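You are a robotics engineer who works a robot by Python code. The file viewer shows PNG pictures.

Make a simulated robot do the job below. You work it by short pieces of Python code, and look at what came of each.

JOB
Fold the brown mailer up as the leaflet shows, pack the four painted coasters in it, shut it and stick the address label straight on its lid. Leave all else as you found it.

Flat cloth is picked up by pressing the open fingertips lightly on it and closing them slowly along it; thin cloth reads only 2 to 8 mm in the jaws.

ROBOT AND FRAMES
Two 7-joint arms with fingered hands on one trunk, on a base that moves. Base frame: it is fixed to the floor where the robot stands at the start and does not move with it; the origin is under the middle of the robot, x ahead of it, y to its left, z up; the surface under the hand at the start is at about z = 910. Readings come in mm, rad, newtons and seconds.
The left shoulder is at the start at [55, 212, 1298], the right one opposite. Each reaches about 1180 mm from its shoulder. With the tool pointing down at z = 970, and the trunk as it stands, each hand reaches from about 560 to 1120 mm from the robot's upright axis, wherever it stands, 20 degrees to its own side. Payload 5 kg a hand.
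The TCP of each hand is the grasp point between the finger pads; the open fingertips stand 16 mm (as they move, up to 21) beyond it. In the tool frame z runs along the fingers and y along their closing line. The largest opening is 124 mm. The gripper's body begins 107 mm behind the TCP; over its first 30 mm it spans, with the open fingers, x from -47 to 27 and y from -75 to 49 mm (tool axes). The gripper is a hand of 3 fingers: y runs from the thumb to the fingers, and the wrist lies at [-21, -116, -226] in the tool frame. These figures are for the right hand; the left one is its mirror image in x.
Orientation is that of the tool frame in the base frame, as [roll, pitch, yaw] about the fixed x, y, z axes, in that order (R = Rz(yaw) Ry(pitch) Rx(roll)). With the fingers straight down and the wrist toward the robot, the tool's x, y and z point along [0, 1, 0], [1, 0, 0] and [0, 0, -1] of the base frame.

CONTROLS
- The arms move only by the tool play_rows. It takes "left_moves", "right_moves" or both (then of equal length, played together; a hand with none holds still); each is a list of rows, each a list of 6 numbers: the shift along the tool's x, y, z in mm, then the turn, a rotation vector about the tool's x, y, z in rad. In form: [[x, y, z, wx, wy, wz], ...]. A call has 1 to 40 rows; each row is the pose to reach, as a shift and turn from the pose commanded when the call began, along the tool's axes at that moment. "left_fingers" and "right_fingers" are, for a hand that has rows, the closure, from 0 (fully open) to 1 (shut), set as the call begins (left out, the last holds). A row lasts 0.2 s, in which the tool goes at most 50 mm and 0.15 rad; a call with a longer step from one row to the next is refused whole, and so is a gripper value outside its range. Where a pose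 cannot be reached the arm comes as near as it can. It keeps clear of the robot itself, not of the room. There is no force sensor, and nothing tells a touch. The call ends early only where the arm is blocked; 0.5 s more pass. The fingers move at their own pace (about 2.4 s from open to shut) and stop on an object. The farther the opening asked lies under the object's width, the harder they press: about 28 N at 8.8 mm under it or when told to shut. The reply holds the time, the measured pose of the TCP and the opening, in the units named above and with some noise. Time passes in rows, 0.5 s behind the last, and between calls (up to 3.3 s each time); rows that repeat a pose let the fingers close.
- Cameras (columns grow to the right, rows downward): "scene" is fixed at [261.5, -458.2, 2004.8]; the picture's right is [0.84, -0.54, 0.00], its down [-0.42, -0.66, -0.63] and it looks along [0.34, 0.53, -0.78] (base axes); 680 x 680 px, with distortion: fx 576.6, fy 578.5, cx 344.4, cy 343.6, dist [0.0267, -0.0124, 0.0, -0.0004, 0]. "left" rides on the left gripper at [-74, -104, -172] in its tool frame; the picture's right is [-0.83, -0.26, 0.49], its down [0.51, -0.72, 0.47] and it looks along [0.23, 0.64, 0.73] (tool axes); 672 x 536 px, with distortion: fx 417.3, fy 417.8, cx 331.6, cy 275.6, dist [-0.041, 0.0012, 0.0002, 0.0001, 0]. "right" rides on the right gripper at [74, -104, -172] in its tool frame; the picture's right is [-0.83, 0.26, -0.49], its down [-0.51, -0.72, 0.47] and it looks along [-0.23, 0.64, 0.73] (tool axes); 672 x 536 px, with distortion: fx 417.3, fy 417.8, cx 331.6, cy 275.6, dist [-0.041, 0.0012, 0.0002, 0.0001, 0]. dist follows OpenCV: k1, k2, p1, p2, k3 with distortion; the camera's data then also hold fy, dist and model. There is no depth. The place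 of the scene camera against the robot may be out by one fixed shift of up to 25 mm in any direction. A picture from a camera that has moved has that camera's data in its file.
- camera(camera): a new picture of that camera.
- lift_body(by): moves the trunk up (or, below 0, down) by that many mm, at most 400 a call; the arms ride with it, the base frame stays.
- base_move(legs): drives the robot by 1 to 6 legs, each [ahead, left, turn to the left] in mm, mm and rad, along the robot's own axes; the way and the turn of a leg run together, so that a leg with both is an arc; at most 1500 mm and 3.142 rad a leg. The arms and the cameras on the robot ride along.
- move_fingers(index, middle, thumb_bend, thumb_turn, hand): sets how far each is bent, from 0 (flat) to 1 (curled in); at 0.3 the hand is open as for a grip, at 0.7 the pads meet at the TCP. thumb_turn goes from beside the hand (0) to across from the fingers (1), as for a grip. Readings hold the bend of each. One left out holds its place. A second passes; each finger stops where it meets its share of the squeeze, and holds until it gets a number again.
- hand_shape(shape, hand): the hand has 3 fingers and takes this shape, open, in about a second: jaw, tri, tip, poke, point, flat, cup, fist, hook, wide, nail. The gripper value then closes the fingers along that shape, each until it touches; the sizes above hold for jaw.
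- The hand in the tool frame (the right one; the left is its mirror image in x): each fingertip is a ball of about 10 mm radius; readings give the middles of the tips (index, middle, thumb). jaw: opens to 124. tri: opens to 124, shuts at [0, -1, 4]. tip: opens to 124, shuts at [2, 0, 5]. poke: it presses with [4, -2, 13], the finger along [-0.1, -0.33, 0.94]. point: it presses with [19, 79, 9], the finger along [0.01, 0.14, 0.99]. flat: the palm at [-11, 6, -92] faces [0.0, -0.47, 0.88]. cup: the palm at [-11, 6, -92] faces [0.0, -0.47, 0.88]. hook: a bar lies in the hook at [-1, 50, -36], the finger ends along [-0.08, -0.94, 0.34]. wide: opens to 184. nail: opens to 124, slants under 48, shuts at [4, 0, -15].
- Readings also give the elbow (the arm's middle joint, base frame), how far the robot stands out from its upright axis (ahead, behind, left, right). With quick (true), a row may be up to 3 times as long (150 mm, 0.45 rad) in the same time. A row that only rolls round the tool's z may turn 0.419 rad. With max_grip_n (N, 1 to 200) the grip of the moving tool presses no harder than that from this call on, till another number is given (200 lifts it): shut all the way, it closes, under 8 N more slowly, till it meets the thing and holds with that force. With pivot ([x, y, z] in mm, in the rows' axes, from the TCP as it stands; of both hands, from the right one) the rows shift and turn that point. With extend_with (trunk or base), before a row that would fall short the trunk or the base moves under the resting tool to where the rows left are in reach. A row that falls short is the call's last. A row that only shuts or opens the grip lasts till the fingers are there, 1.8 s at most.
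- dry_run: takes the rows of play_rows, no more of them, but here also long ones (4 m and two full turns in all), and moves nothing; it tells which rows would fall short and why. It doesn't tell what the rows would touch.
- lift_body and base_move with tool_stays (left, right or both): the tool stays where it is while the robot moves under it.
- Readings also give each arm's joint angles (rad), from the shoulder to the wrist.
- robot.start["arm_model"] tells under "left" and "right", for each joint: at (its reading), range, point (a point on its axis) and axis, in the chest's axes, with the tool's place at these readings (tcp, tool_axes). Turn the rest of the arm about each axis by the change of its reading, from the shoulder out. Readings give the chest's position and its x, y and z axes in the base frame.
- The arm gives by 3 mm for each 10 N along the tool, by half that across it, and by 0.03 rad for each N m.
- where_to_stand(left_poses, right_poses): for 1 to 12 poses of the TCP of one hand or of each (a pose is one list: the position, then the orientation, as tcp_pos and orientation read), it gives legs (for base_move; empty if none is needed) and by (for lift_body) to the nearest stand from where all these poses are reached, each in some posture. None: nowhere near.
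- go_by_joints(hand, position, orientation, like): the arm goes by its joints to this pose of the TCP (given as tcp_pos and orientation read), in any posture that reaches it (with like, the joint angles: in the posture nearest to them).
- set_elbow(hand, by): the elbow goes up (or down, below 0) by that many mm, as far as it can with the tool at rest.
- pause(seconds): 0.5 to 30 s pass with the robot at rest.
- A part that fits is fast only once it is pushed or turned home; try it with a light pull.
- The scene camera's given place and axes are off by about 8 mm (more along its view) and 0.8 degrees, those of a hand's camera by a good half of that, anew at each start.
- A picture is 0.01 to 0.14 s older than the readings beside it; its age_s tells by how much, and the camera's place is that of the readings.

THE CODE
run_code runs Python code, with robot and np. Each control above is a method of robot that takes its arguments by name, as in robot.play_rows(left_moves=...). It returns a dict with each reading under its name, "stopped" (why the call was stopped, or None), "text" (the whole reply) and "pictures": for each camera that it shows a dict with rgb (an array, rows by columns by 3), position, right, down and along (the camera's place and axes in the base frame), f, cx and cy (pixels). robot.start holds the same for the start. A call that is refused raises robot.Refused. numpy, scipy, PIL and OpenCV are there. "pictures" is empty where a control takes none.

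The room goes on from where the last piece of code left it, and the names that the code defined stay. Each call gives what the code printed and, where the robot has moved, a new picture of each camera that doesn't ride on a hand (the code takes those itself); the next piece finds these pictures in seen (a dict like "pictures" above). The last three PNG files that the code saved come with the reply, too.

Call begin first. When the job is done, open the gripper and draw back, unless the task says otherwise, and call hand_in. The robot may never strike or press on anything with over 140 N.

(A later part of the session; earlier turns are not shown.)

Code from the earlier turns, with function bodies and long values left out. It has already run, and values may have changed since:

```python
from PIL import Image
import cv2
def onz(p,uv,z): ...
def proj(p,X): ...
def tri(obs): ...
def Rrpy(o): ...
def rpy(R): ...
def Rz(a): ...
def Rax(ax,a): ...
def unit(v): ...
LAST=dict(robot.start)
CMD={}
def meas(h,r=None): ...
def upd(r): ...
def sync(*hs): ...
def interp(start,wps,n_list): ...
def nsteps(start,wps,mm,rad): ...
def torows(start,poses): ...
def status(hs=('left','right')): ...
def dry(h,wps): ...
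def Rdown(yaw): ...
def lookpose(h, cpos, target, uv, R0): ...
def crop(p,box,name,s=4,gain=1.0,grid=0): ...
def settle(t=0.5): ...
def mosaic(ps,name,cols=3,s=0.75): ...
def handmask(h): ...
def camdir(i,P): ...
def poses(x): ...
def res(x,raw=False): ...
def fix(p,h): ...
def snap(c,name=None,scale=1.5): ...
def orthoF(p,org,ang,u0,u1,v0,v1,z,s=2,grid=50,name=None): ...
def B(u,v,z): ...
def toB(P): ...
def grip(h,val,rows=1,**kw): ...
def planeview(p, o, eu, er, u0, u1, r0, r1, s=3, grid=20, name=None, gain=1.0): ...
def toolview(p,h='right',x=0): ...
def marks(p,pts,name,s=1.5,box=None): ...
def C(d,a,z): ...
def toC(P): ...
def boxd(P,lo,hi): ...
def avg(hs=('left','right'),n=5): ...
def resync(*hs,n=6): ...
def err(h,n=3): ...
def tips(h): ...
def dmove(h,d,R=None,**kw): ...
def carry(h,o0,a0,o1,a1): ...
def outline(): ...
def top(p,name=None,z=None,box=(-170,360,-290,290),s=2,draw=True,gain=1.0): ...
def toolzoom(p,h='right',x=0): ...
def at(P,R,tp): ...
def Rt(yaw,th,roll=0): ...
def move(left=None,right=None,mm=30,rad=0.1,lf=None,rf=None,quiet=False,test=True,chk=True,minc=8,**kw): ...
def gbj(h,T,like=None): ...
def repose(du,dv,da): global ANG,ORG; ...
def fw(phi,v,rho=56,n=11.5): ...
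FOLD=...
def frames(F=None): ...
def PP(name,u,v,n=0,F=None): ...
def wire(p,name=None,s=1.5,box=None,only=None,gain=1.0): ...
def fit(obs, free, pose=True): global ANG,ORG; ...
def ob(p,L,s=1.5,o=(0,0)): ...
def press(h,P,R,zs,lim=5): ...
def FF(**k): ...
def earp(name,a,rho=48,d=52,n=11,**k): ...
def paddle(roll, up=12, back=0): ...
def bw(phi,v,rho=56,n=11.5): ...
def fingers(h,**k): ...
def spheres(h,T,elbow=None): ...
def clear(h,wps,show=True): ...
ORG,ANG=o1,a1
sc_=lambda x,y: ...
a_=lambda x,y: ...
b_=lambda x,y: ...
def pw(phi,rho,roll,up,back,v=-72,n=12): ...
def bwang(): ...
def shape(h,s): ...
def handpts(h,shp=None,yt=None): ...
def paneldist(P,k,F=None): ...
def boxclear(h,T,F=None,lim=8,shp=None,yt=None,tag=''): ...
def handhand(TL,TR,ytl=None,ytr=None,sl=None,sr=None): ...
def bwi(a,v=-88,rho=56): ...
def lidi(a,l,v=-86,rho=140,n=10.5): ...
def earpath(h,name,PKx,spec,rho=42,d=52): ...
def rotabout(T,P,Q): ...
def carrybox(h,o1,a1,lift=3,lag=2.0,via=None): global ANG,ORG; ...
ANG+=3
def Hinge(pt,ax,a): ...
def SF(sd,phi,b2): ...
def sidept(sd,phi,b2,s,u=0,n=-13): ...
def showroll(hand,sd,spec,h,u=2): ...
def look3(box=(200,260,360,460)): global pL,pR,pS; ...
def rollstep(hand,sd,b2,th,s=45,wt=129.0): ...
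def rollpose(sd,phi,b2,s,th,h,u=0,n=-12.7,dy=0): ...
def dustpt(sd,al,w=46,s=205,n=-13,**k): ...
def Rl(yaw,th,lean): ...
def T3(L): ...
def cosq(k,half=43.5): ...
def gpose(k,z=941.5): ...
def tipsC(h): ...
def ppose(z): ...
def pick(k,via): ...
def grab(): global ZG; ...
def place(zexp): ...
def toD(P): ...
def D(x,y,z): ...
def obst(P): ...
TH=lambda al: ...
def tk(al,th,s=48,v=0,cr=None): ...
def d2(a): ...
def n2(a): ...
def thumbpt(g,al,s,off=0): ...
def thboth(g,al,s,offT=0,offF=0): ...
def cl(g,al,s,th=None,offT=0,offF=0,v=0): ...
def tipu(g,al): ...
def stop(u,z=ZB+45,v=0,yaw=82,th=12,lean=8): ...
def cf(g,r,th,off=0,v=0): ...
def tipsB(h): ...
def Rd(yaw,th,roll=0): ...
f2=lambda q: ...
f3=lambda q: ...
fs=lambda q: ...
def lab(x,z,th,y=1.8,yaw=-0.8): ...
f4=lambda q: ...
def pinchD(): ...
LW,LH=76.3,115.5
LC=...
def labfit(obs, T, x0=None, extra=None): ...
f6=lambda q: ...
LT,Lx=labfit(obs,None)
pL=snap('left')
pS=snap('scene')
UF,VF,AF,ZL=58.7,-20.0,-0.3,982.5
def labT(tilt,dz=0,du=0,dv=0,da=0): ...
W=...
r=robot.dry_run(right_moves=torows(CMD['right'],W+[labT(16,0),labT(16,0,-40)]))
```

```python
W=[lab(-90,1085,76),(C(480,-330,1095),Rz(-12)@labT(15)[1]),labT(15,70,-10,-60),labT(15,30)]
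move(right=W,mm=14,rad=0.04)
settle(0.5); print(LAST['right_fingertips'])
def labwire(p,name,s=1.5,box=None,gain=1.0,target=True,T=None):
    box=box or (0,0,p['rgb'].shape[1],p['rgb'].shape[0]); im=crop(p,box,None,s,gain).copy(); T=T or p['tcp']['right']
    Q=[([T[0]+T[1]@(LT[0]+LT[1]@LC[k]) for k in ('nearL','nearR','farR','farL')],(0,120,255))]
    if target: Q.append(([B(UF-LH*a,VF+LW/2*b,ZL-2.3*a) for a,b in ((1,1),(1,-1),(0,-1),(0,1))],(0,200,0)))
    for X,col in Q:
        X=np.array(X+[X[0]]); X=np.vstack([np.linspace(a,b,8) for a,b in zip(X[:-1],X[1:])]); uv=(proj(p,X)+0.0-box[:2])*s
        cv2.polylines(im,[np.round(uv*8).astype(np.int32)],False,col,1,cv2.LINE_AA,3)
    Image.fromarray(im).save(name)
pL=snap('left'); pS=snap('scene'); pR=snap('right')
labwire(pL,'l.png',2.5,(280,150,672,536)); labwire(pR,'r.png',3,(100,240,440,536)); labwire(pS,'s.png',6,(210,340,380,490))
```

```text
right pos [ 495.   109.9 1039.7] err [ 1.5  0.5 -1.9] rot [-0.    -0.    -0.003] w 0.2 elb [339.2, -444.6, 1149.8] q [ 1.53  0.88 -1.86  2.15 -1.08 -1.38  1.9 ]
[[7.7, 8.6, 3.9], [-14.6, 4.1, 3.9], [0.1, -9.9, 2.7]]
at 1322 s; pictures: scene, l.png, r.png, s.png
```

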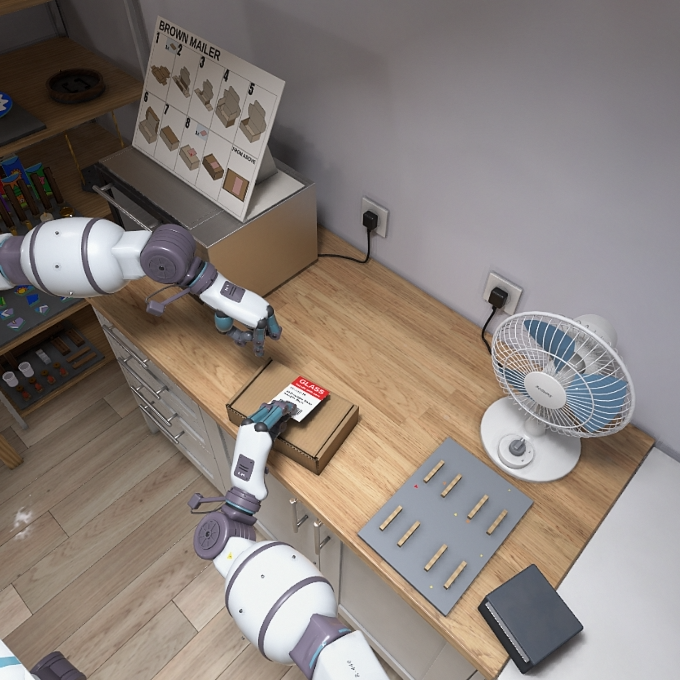

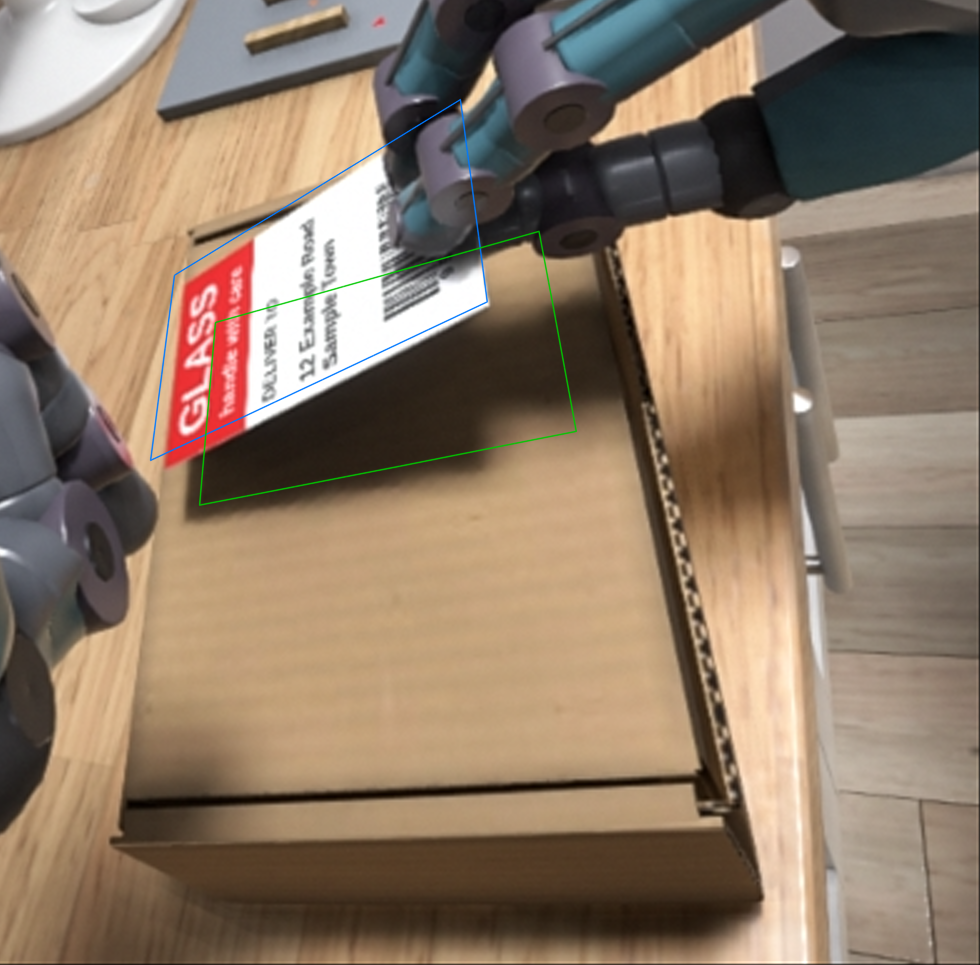

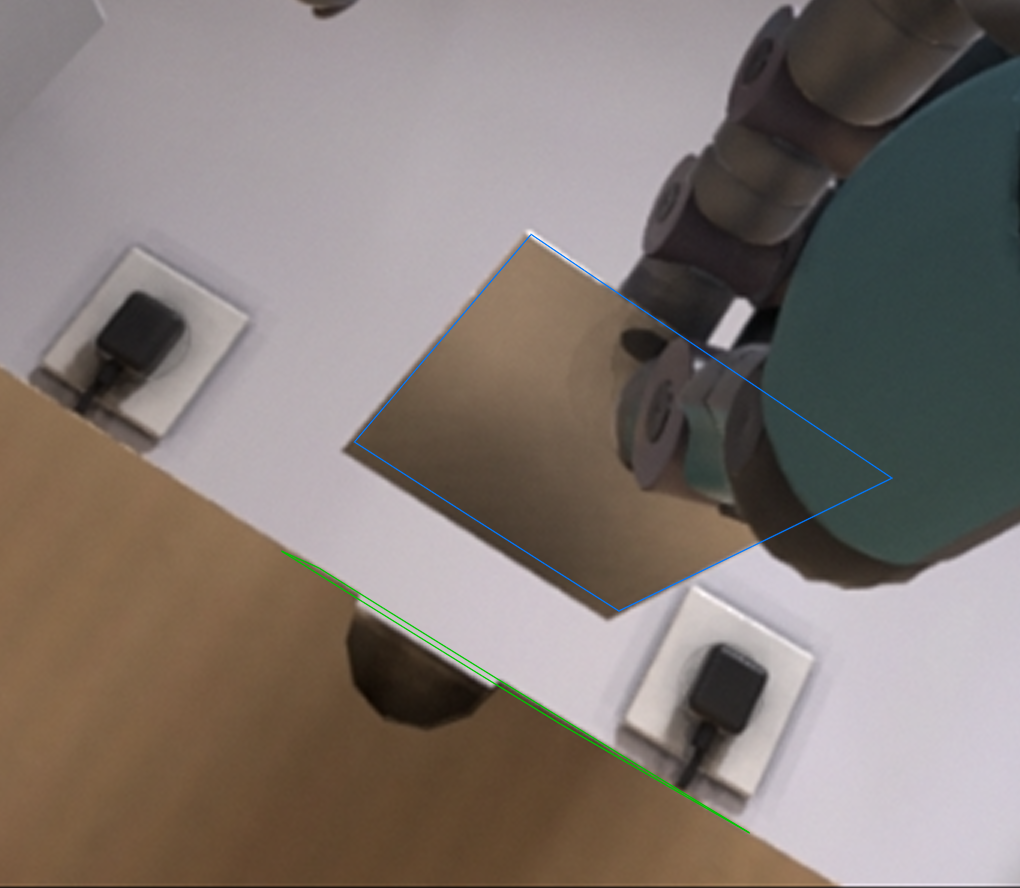

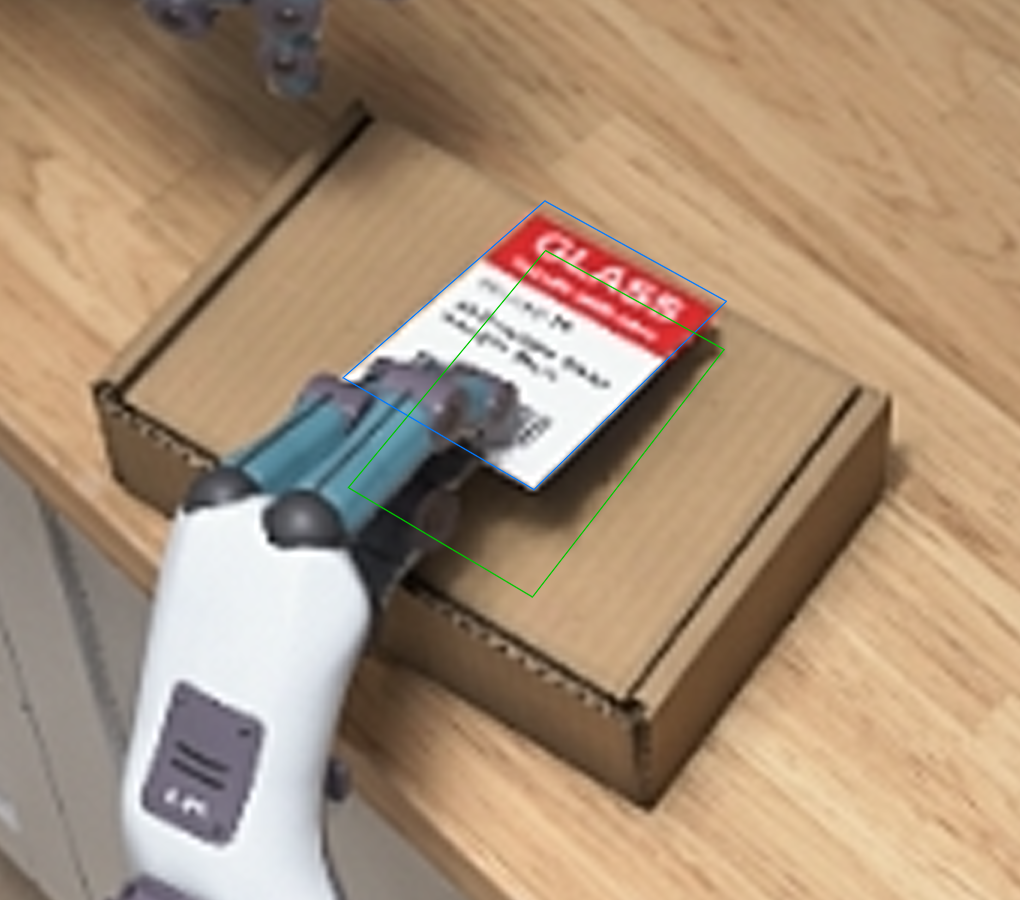

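```python
def mk(p,L,s,o,w=1): return [(p,np.array(q)/s+np.array(o),k,w) for k,q in L.items()]
obs=mk(pL,dict(farL=(164,468),farR=(184,276),nearL=(490,306),redL=(246,428),redR=(255,237)),2.5,(280,150),0.7)+mk(pR,dict(nearL=(528,232),farL=(342,450),farR=(608,619)),3,(100,240))+mk(pS,dict(farL=(537,210),farR=(718,316),nearR=(533,490),redL=(484,258),redR=(668,359)),6,(210,340),0.7)
LT,Lx=labfit(obs,None,Lx)
T=meas('right')
for k in LC: print(k,toB(T[0]+T[1]@(LT[0]+LT[1]@LC[k])).round(1))
for k in ('farL','farR','nearL','redL','redR','nearR'):
    o=[(p,px) for p,px,kk,w in obs if kk==k]
    if len(o)>1: X,r=tri(o); print(k,toB(X).round(1),np.round(r,1))
```

```text
x [-1.3 -3.5 50.5] [ 2.2 -2.4  7.1] res [-0.7  0.  -0.5  1.6  0.8 -0.7 -0.2 -0.4  0.1 -0.7 -0.4 -0.2 -0.2  0.4  0.6  0.4  0.1 -0.1  0.2 -1.  -0.4 -0.  -0.4 -0.  -0.3  0.1 -0.1]
nearL [ -52.9   19.3 1040.4]
nearR [ -52.7  -57.  1040.8]
farL [  57.8   19.4 1007.4]
farR [  58.   -56.9 1007.7]
redL [  24.2   19.4 1017.4]
redR [  24.5  -56.9 1017.7]
farL [  57.    19.5 1007.5] [0.2 0.1 0.1]
farR [  56.1  -57.3 1007.9] [1.4 1.4 1.4]
nearL [ -52.2   19.3 1040.4] [0.4 0.4]
redL [  25.1   18.9 1016.3] [0.4 0.4]
redR [  25.5  -57.1 1016.7] [0.4 0.4]
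at 1322 s; pictures: none, as the robot has not moved
```

```python
PK=np.array(LAST['left_fingertips'][0]); print(PK)
def pk(u,v,z,yaw=-72,th=8): return at(B(u,v,z),Rt(yaw,th),PK)
print(handhand(pk(52.6,-20,994.8),labT(15)),handhand(pk(52.6,-20,1030),labT(15,10)))
OFFR=np.array([-1.0,-0.4,1.9])
def labC(*a,**k): T=labT(*a,**k); return (T[0]+OFFR,T[1])
move(right=labC(15,14),mm=3,rad=0.02,quiet=True)
move(left=[pk(50,20,1060),pk(52.6,-20,1030)],mm=12,rad=0.05)
move(right=labC(15,4),mm=2,rad=0.02)
settle(0.5); print(LAST['right_fingertips'])
pL=snap('left'); pS=snap('scene'); pR=snap('right')
labwire(pL,'l.png',3,(280,200,620,500)); labwire(pR,'r.png',3,(100,240,440,536)); labwire(pS,'s.png',6,(210,340,380,490))
T=meas('right')
for k in LC: print(k,toB(T[0]+T[1]@(LT[0]+LT[1]@LC[k])).round(1))
```

```text
[-5.4  1.1  3.8]
(56, 'tip_', 'tipI') (62, 'tip_', 'tipM')
 left pos [ 587.   153.5 1035. ] err [ 0.2 -1.5  1.4] rot [ 0.002  0.003 -0.004] w 0.6 elb [132.7, 511.0, 1217.2] q [ 1.76  0.5  -1.4   1.51  1.57 -0.87 -0.24]
 right pos [ 493.7  108.8 1016.4] err [-0.1  0.1 -1.5] rot [0.003 0.002 0.   ] w 0.2 elb [336.7, -434.5, 1134.2] q [ 1.5   0.86 -1.87  2.1  -1.14 -1.42  1.94]
[[9.1, 7.3, 3.7], [-14.6, 4.1, 3.9], [1.6, -9.6, 3.1]]
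nearL [ -53.7   19.  1017.2]
nearR [ -54.1  -57.3 1017. ]
farL [ 57.8  18.6 987.2]
farR [ 57.4 -57.7 987. ]
redL [ 24.   18.7 996.3]
redR [ 23.6 -57.6 996.1]
at 1328 s; pictures: scene, l.png, r.png, s.png
```

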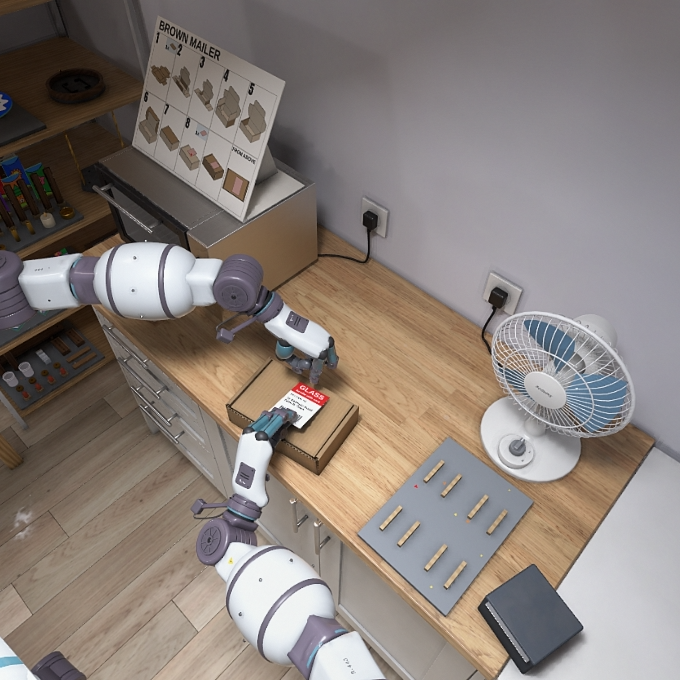

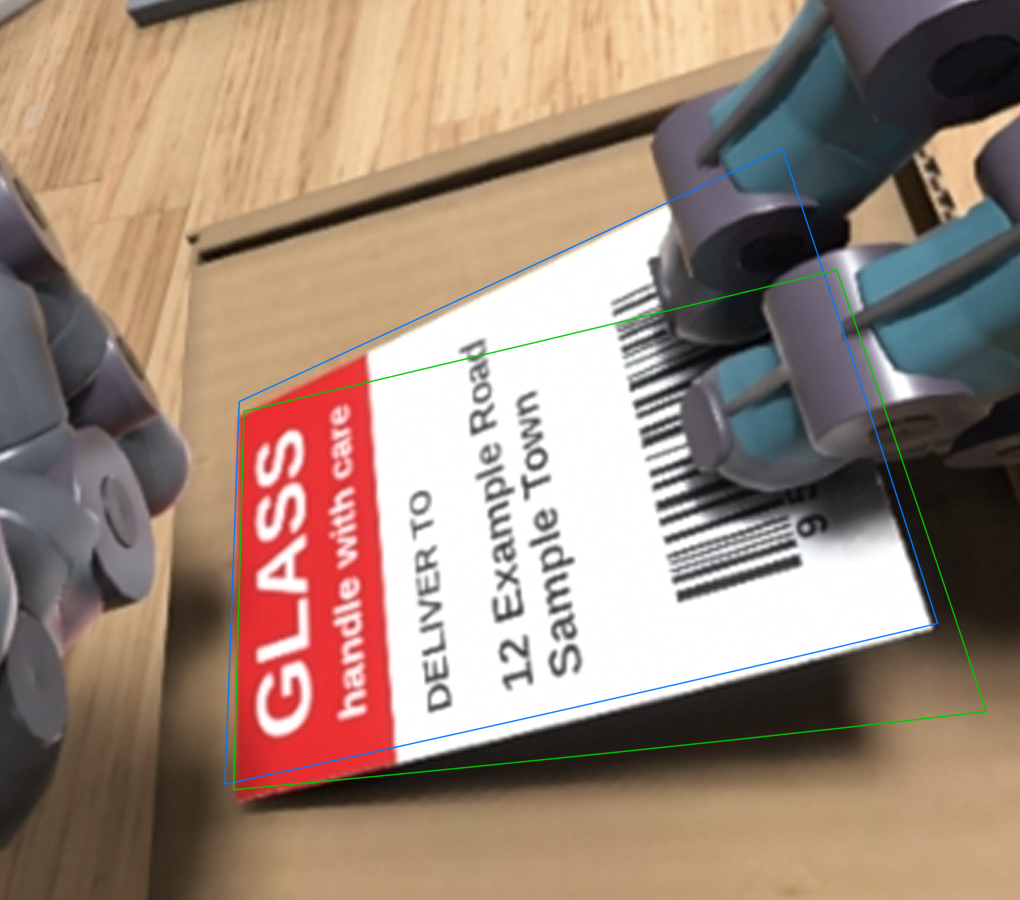

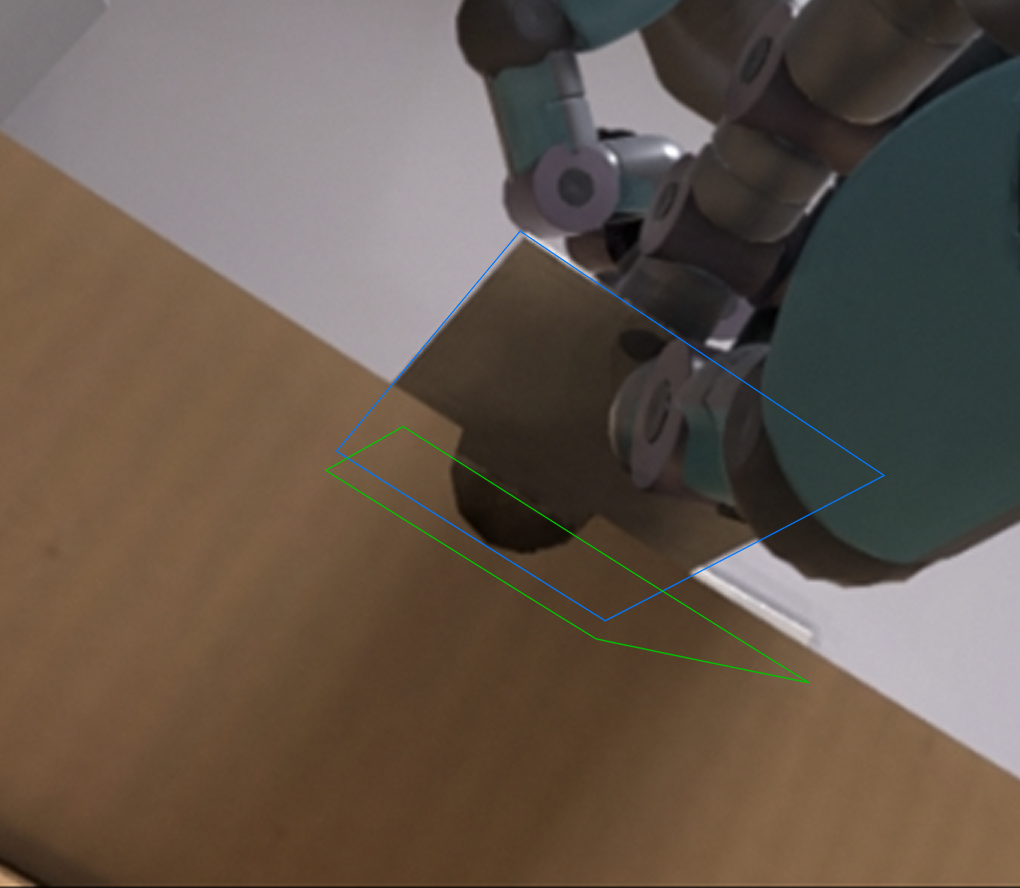

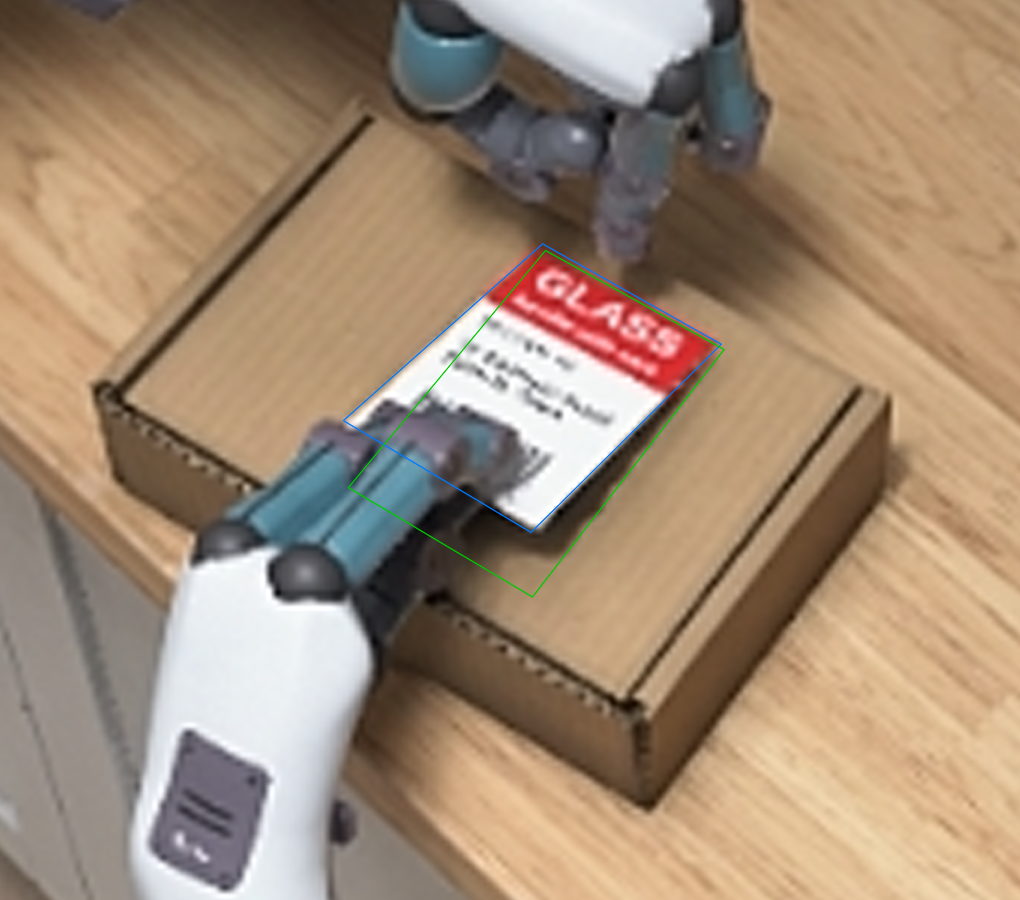

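```python
orthoF(pL,ORG,ANG,-80,90,-125,70,983,5,10,'m1.png');
```

```text
at 1328 s; pictures: m1.png
```

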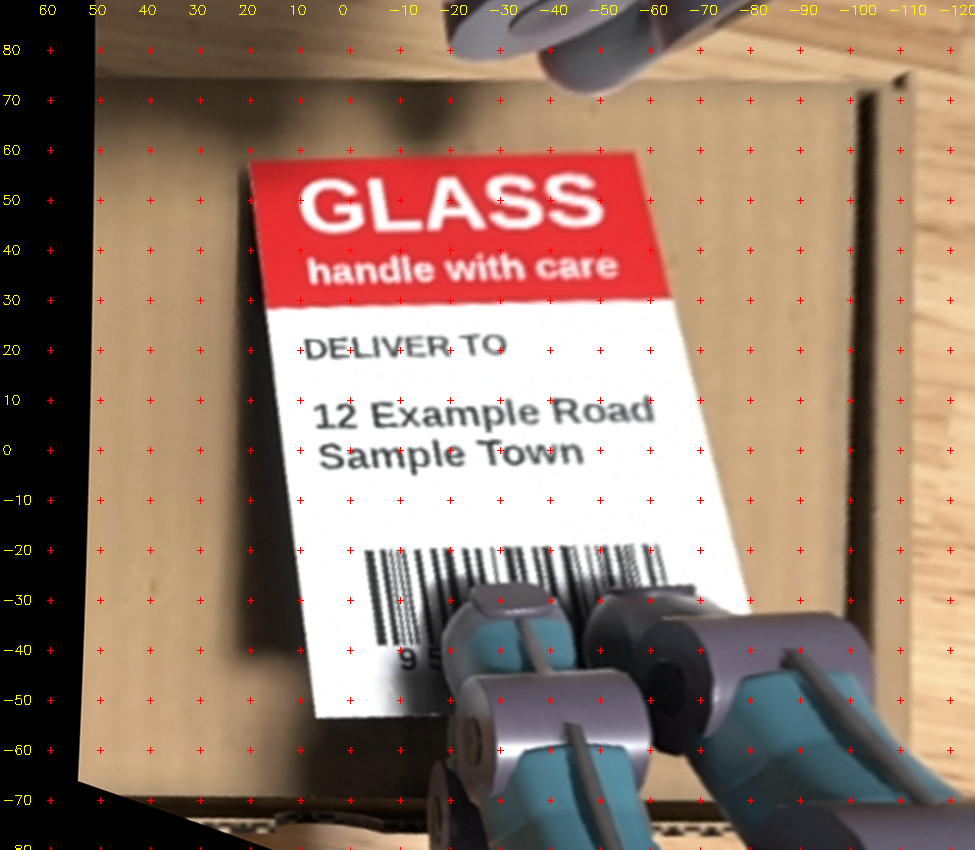

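```python
obs=mk(pL,dict(farL=(236,804),farR=(243,413),redL=(397,763),redR=(367,354),nearL=(934,627)),3,(280,200),1)+mk(pR,dict(nearL=(526,233)),3,(100,240))+mk(pS,dict(farL=(537,247),farR=(718,347),nearR=(534,528),redL=(487,297),redR=(668,394)),6,(210,340),0.7)
LC['redL']=(LH/2-34.5,LW/2,0); LC['redR']=(LH/2-34.5,-LW/2,0)
LT2,Lx2=labfit(obs,None,Lx)
T=meas('right')
for k in LC: print(k,toB(T[0]+T[1]@(LT2[0]+LT2[1]@LC[k])).round(1))
crop(pS,(275,370,340,435),'m2.png',14); crop(pL,(330,290,600,490),'m3.png',4)
```

```text
x [-0.2 -4.7 51.4] [ 3.9 -1.2  6.3] res [ 0.5 -0.9 -0.7  1.3 -0.4 -0.2  0.4 -0.4  0.2 -1.3 -2.2 -0.4 -0.   0.1 -0.1 -0.4  0.  -0.2 -0.6 -0.  -0.3  0.2 -0.3]
nearL [ -53.4   19.  1017.1]
nearR [ -52.2  -57.3 1017.6]
farL [ 57.1  20.6 983.7]
farR [ 58.4 -55.7 984.2]
redL [ 24.1  20.1 993.7]
redR [ 25.4 -56.2 994.2]
at 1328 s; pictures: m2.png, m3.png
```

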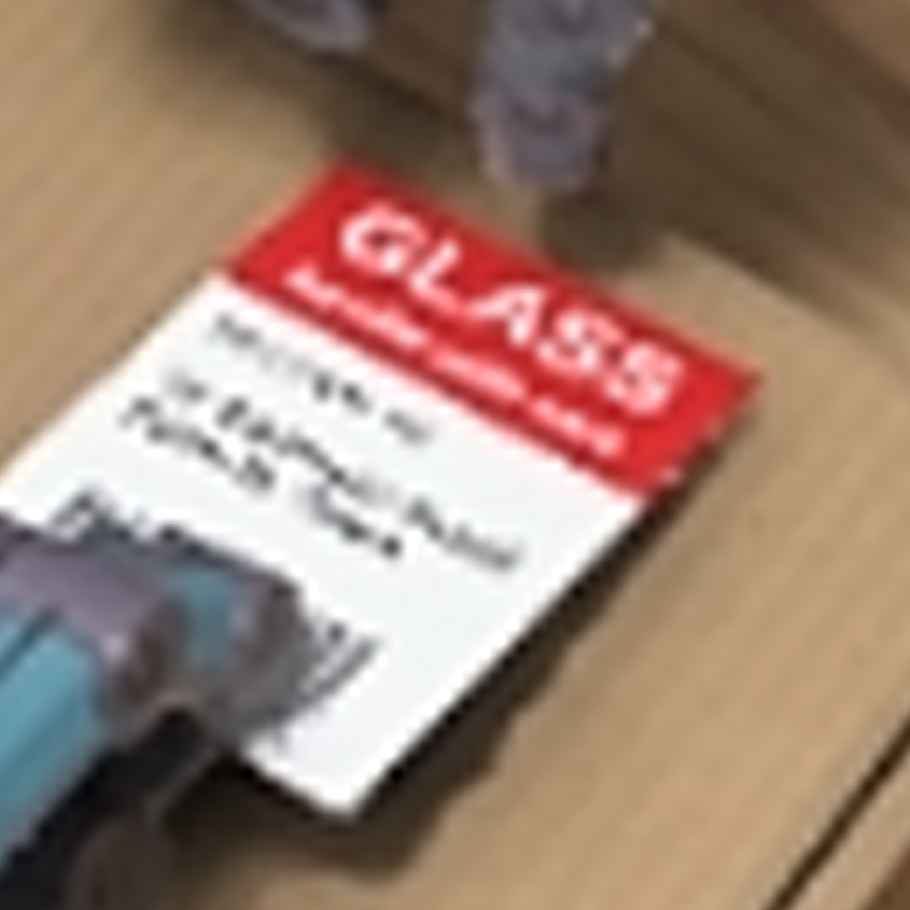

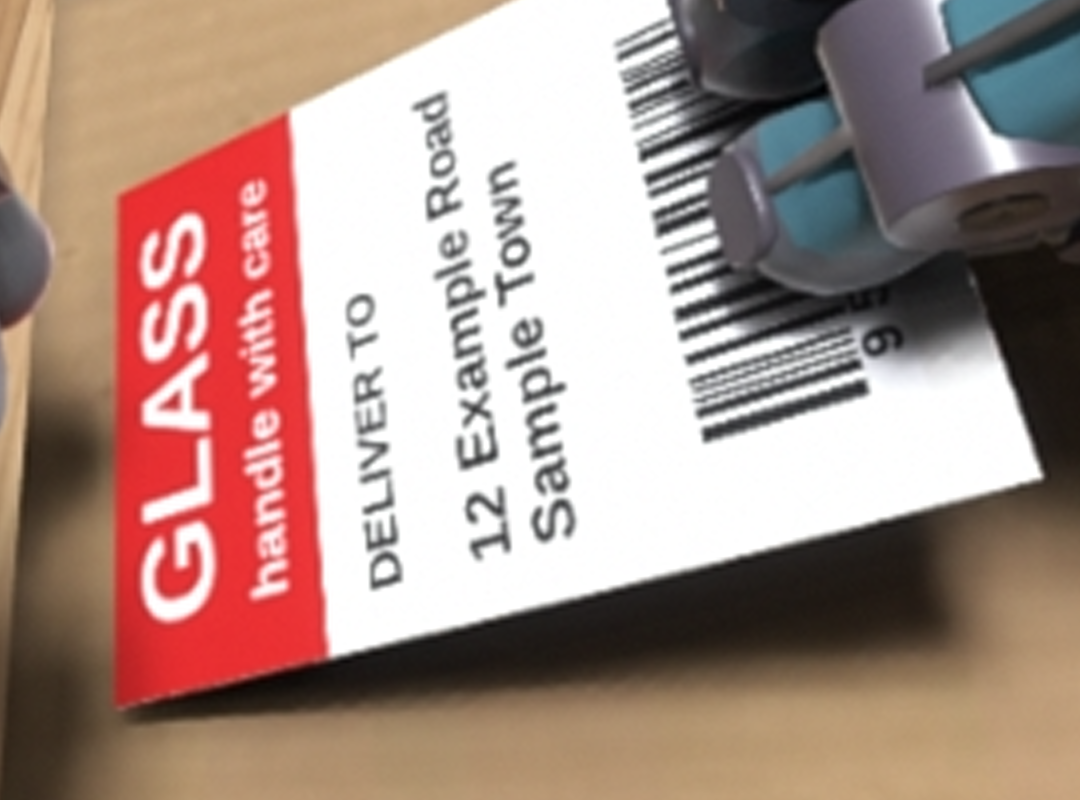

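```python
LT,Lx=LT2,Lx2
OFFR=np.array([-0.3,-0.2,1.6])
move(right=[labC(16,3,da=-0.3),labC(14.5,0,da=-0.3)],mm=1.5,rad=0.015)
pL=snap('left'); pS=snap('scene'); pR=snap('right')
labwire(pL,'l.png',3,(280,200,620,500)); labwire(pS,'s.png',6,(210,340,380,490))
orthoF(pL,ORG,ANG,-80,90,-125,70,983,5,10,'m1.png')
T=meas('right'); print(LAST['right_fingertips'])
for k in LC: print(k,toB(T[0]+T[1]@(LT[0]+LT[1]@LC[k])).round(1))
```

```text
right pos [ 493.7  110.1 1010.6] err [ 0.7  1.4 -2. ] rot [0.002 0.008 0.003] w 0.2 elb [339.0, -429.4, 1125.2] q [ 1.48  0.83 -1.88  2.07 -1.17 -1.47  1.95]
[[8.1, 8.2, 4.0], [-14.6, 4.1, 3.9], [1.6, -9.6, 3.1]]
nearL [ -52.    20.2 1011.3]
nearR [ -52.6  -56.1 1010.9]
farL [ 59.6  19.5 981.6]
farR [ 59.  -56.8 981.2]
redL [ 26.3  19.7 990.5]
redR [ 25.7 -56.6 990.1]
at 1330 s; pictures: scene, l.png, s.png, m1.png
```

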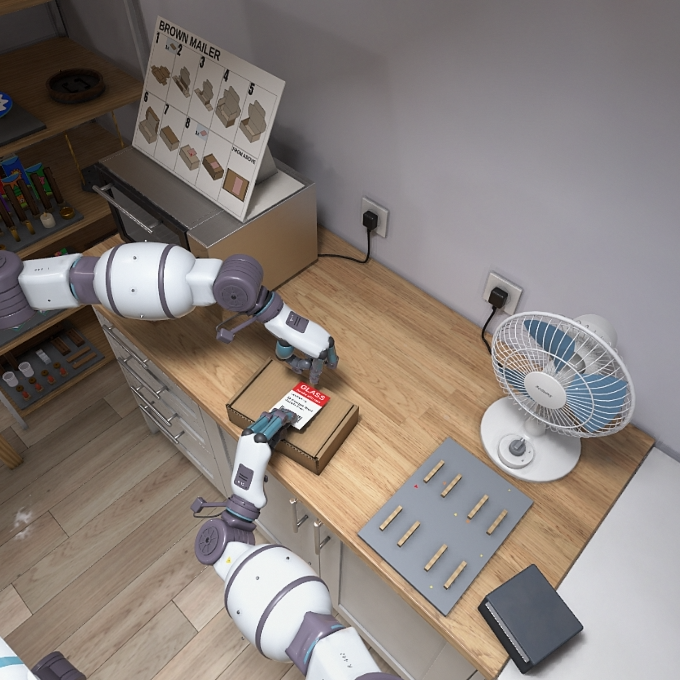

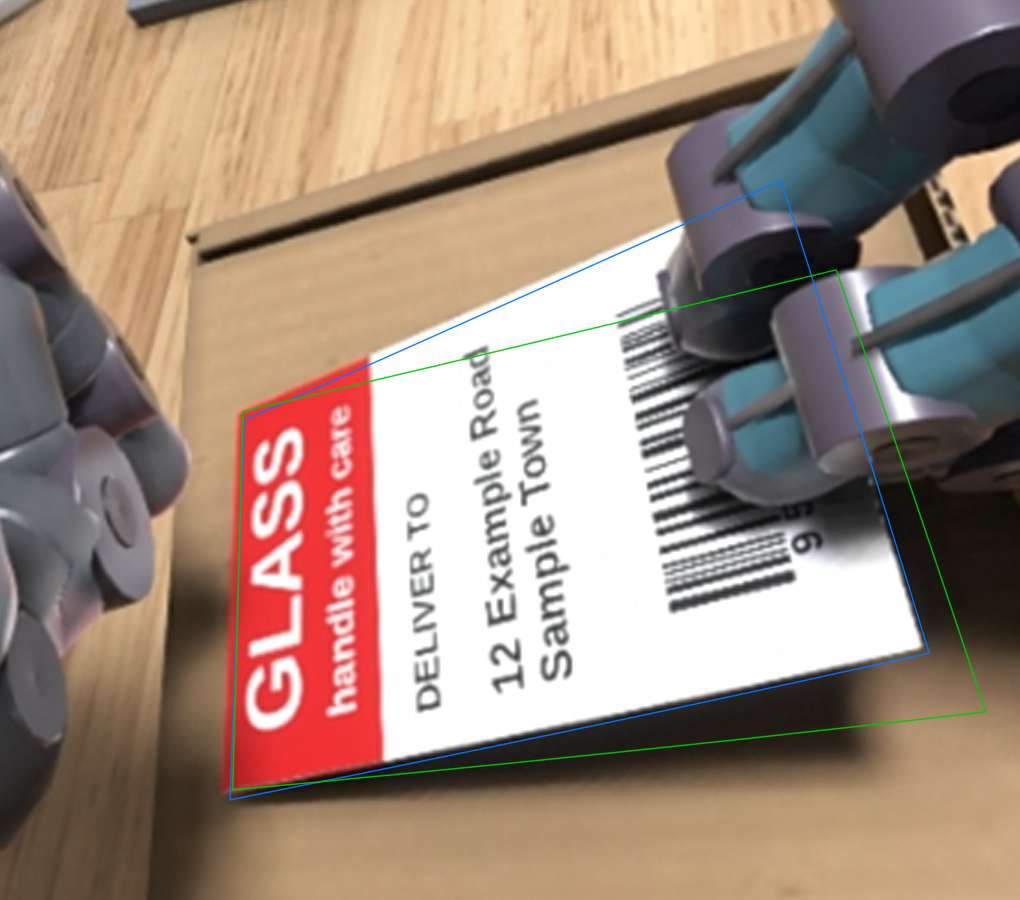

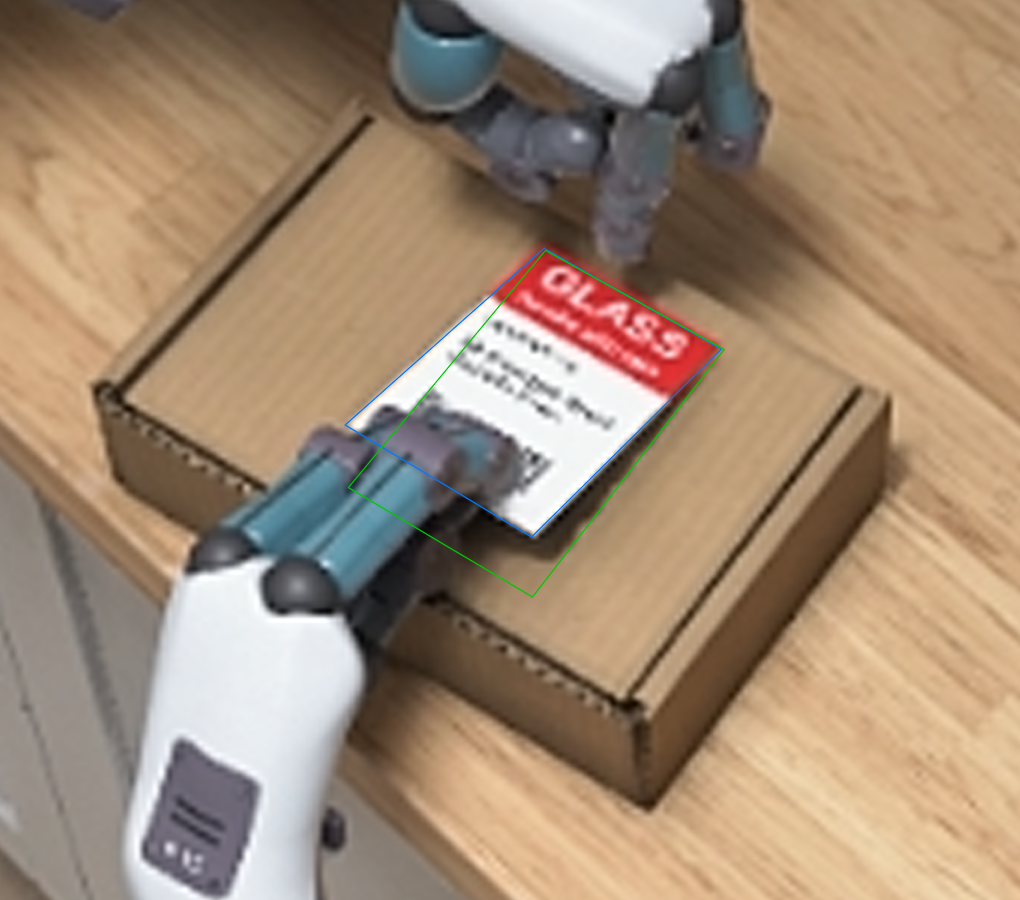

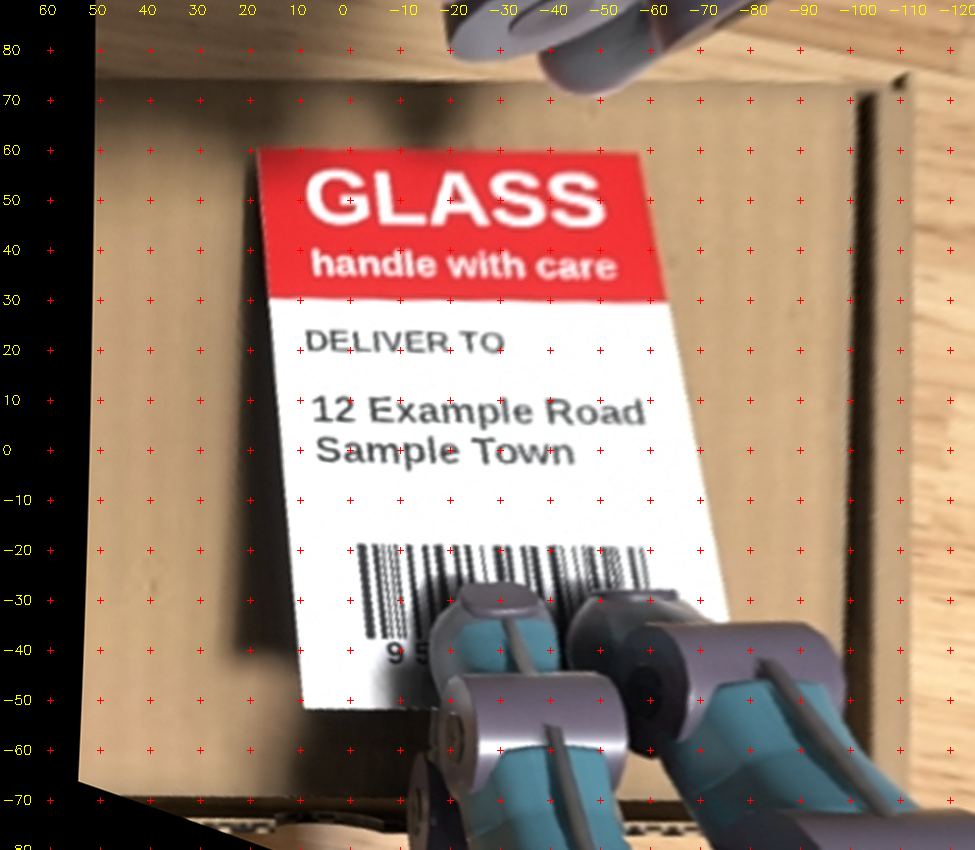

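```python
move(left=pk(53,-19,1003),mm=4,quiet=True)
for z in (999,996.5,994.5,993,991.5):
    move(left=pk(53,-19,z),mm=2,quiet=True,test=False)
    e,er,t=err('left',2); tb=tipsB('left')[0]; print(z,(Rz(ANG).T@e).round(1),t[0].round(1),tb)
    if e[2]>1.8 and z<996: break
pL=snap('left'); pS=snap('scene')
labwire(pL,'l.png',3,(280,200,620,500)); labwire(pS,'s.png',6,(210,340,380,490))
```

```text
999 [-0.   0.8  0.1] [-5.4  1.1  3.8] [52.9, -18.2, 999.2]
996.5 [ 0.1 -1.2  0.6] [-5.4  1.1  3.8] [53.0, -20.2, 997.1]
994.5 [-0.3 -0.3  1.2] [-5.4  1.1  3.8] [52.7, -19.3, 995.7]
993 [-0.4  1.6 -0.1] [-5.4  1.1  3.8] [52.6, -17.4, 992.9]
991.5 [2.5 1.4 0.6] [-4.4  0.9  4.1] [56.2, -17.0, 991.8]
at 1339 s; pictures: scene, l.png, s.png
```

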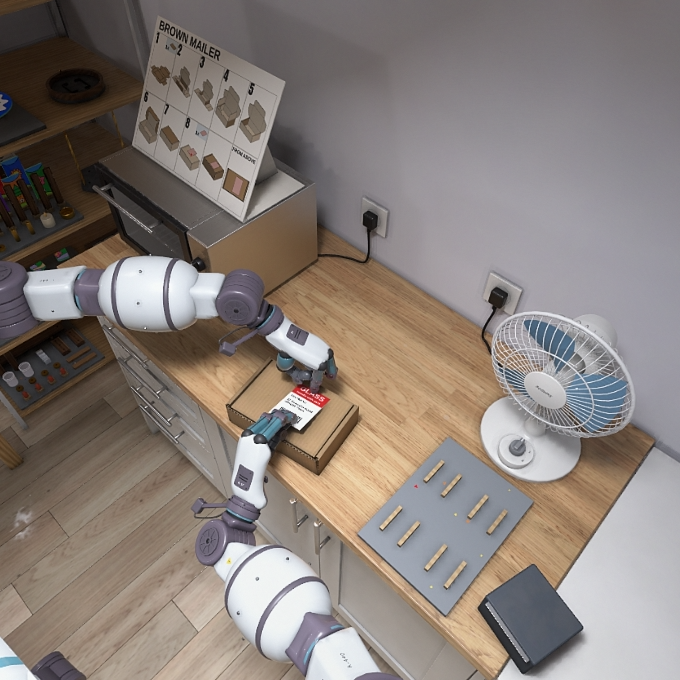

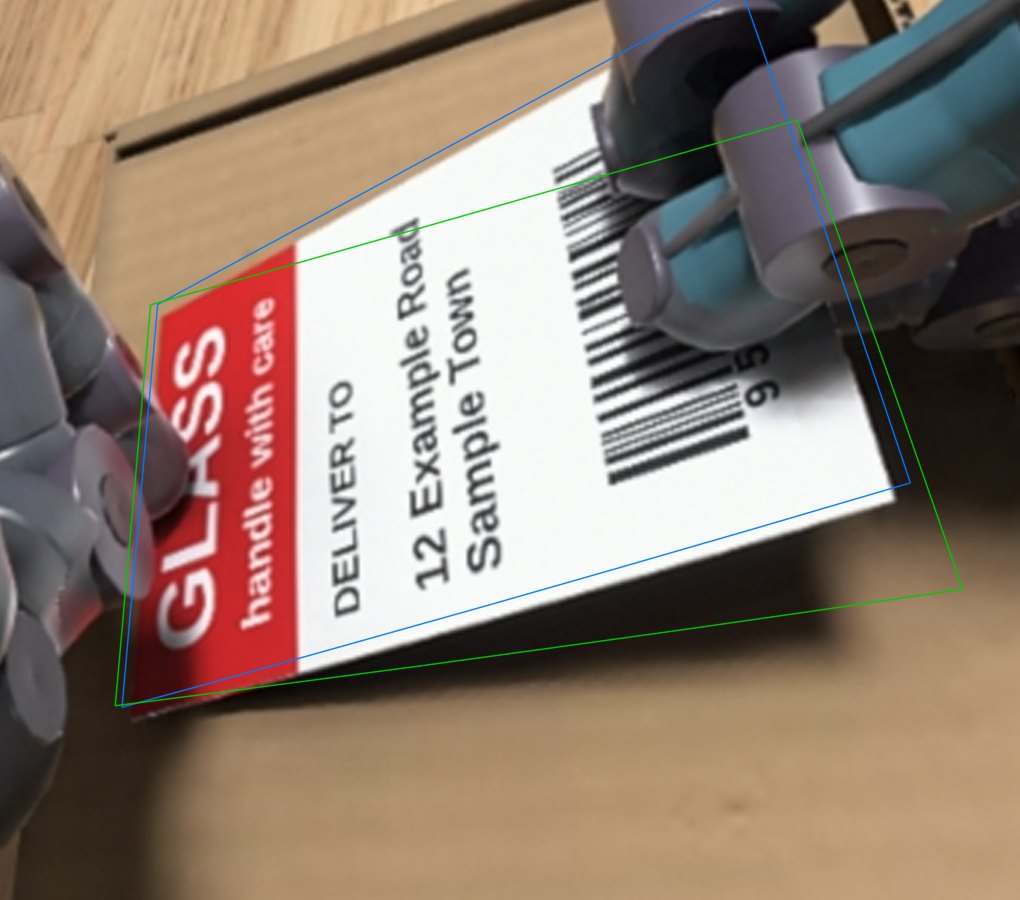

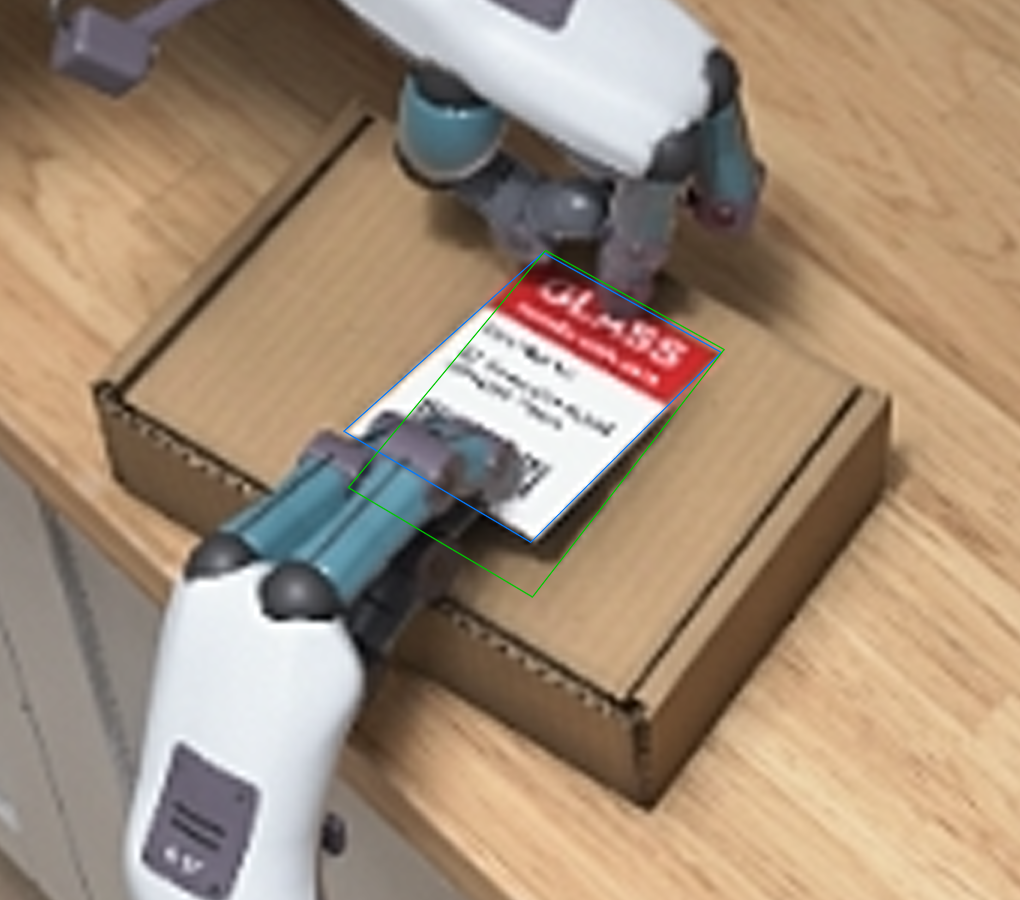

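```python
for z in (990.2,989,987.8):
    move(left=pk(51.5,-20,z),mm=2,quiet=True,test=False)
    e,er,t=err('left',2); tb=tipsB('left')[0]; print(z,(Rz(ANG).T@e).round(1),er.round(3),t[0].round(1),tb,'R',(Rz(ANG).T@err('right',1)[0]).round(1),LAST['right_fingertips'])
    if tb[2]-z>1.5: break
pL=snap('left'); pS=snap('scene'); pR=snap('right')
labwire(pL,'l.png',3,(280,200,620,500),1.2); labwire(pS,'s.png',6,(210,340,380,490)); orthoF(pL,ORG,ANG,-80,90,-125,70,981,5,10,'m1.png');
```

```text
990.2 [1.2 1.2 3.1] [-0.003  0.001 -0.001] [-3.9  1.3  3.6] [54.1, -18.4, 993.3] R [-1.1 -0.6 -1.3] [[8.0, 7.2, 4.4], [-14.6, 4.1, 3.9], [1.0, -10.4, 2.8]]
at 1341 s; pictures: scene, l.png, s.png, m1.png
```

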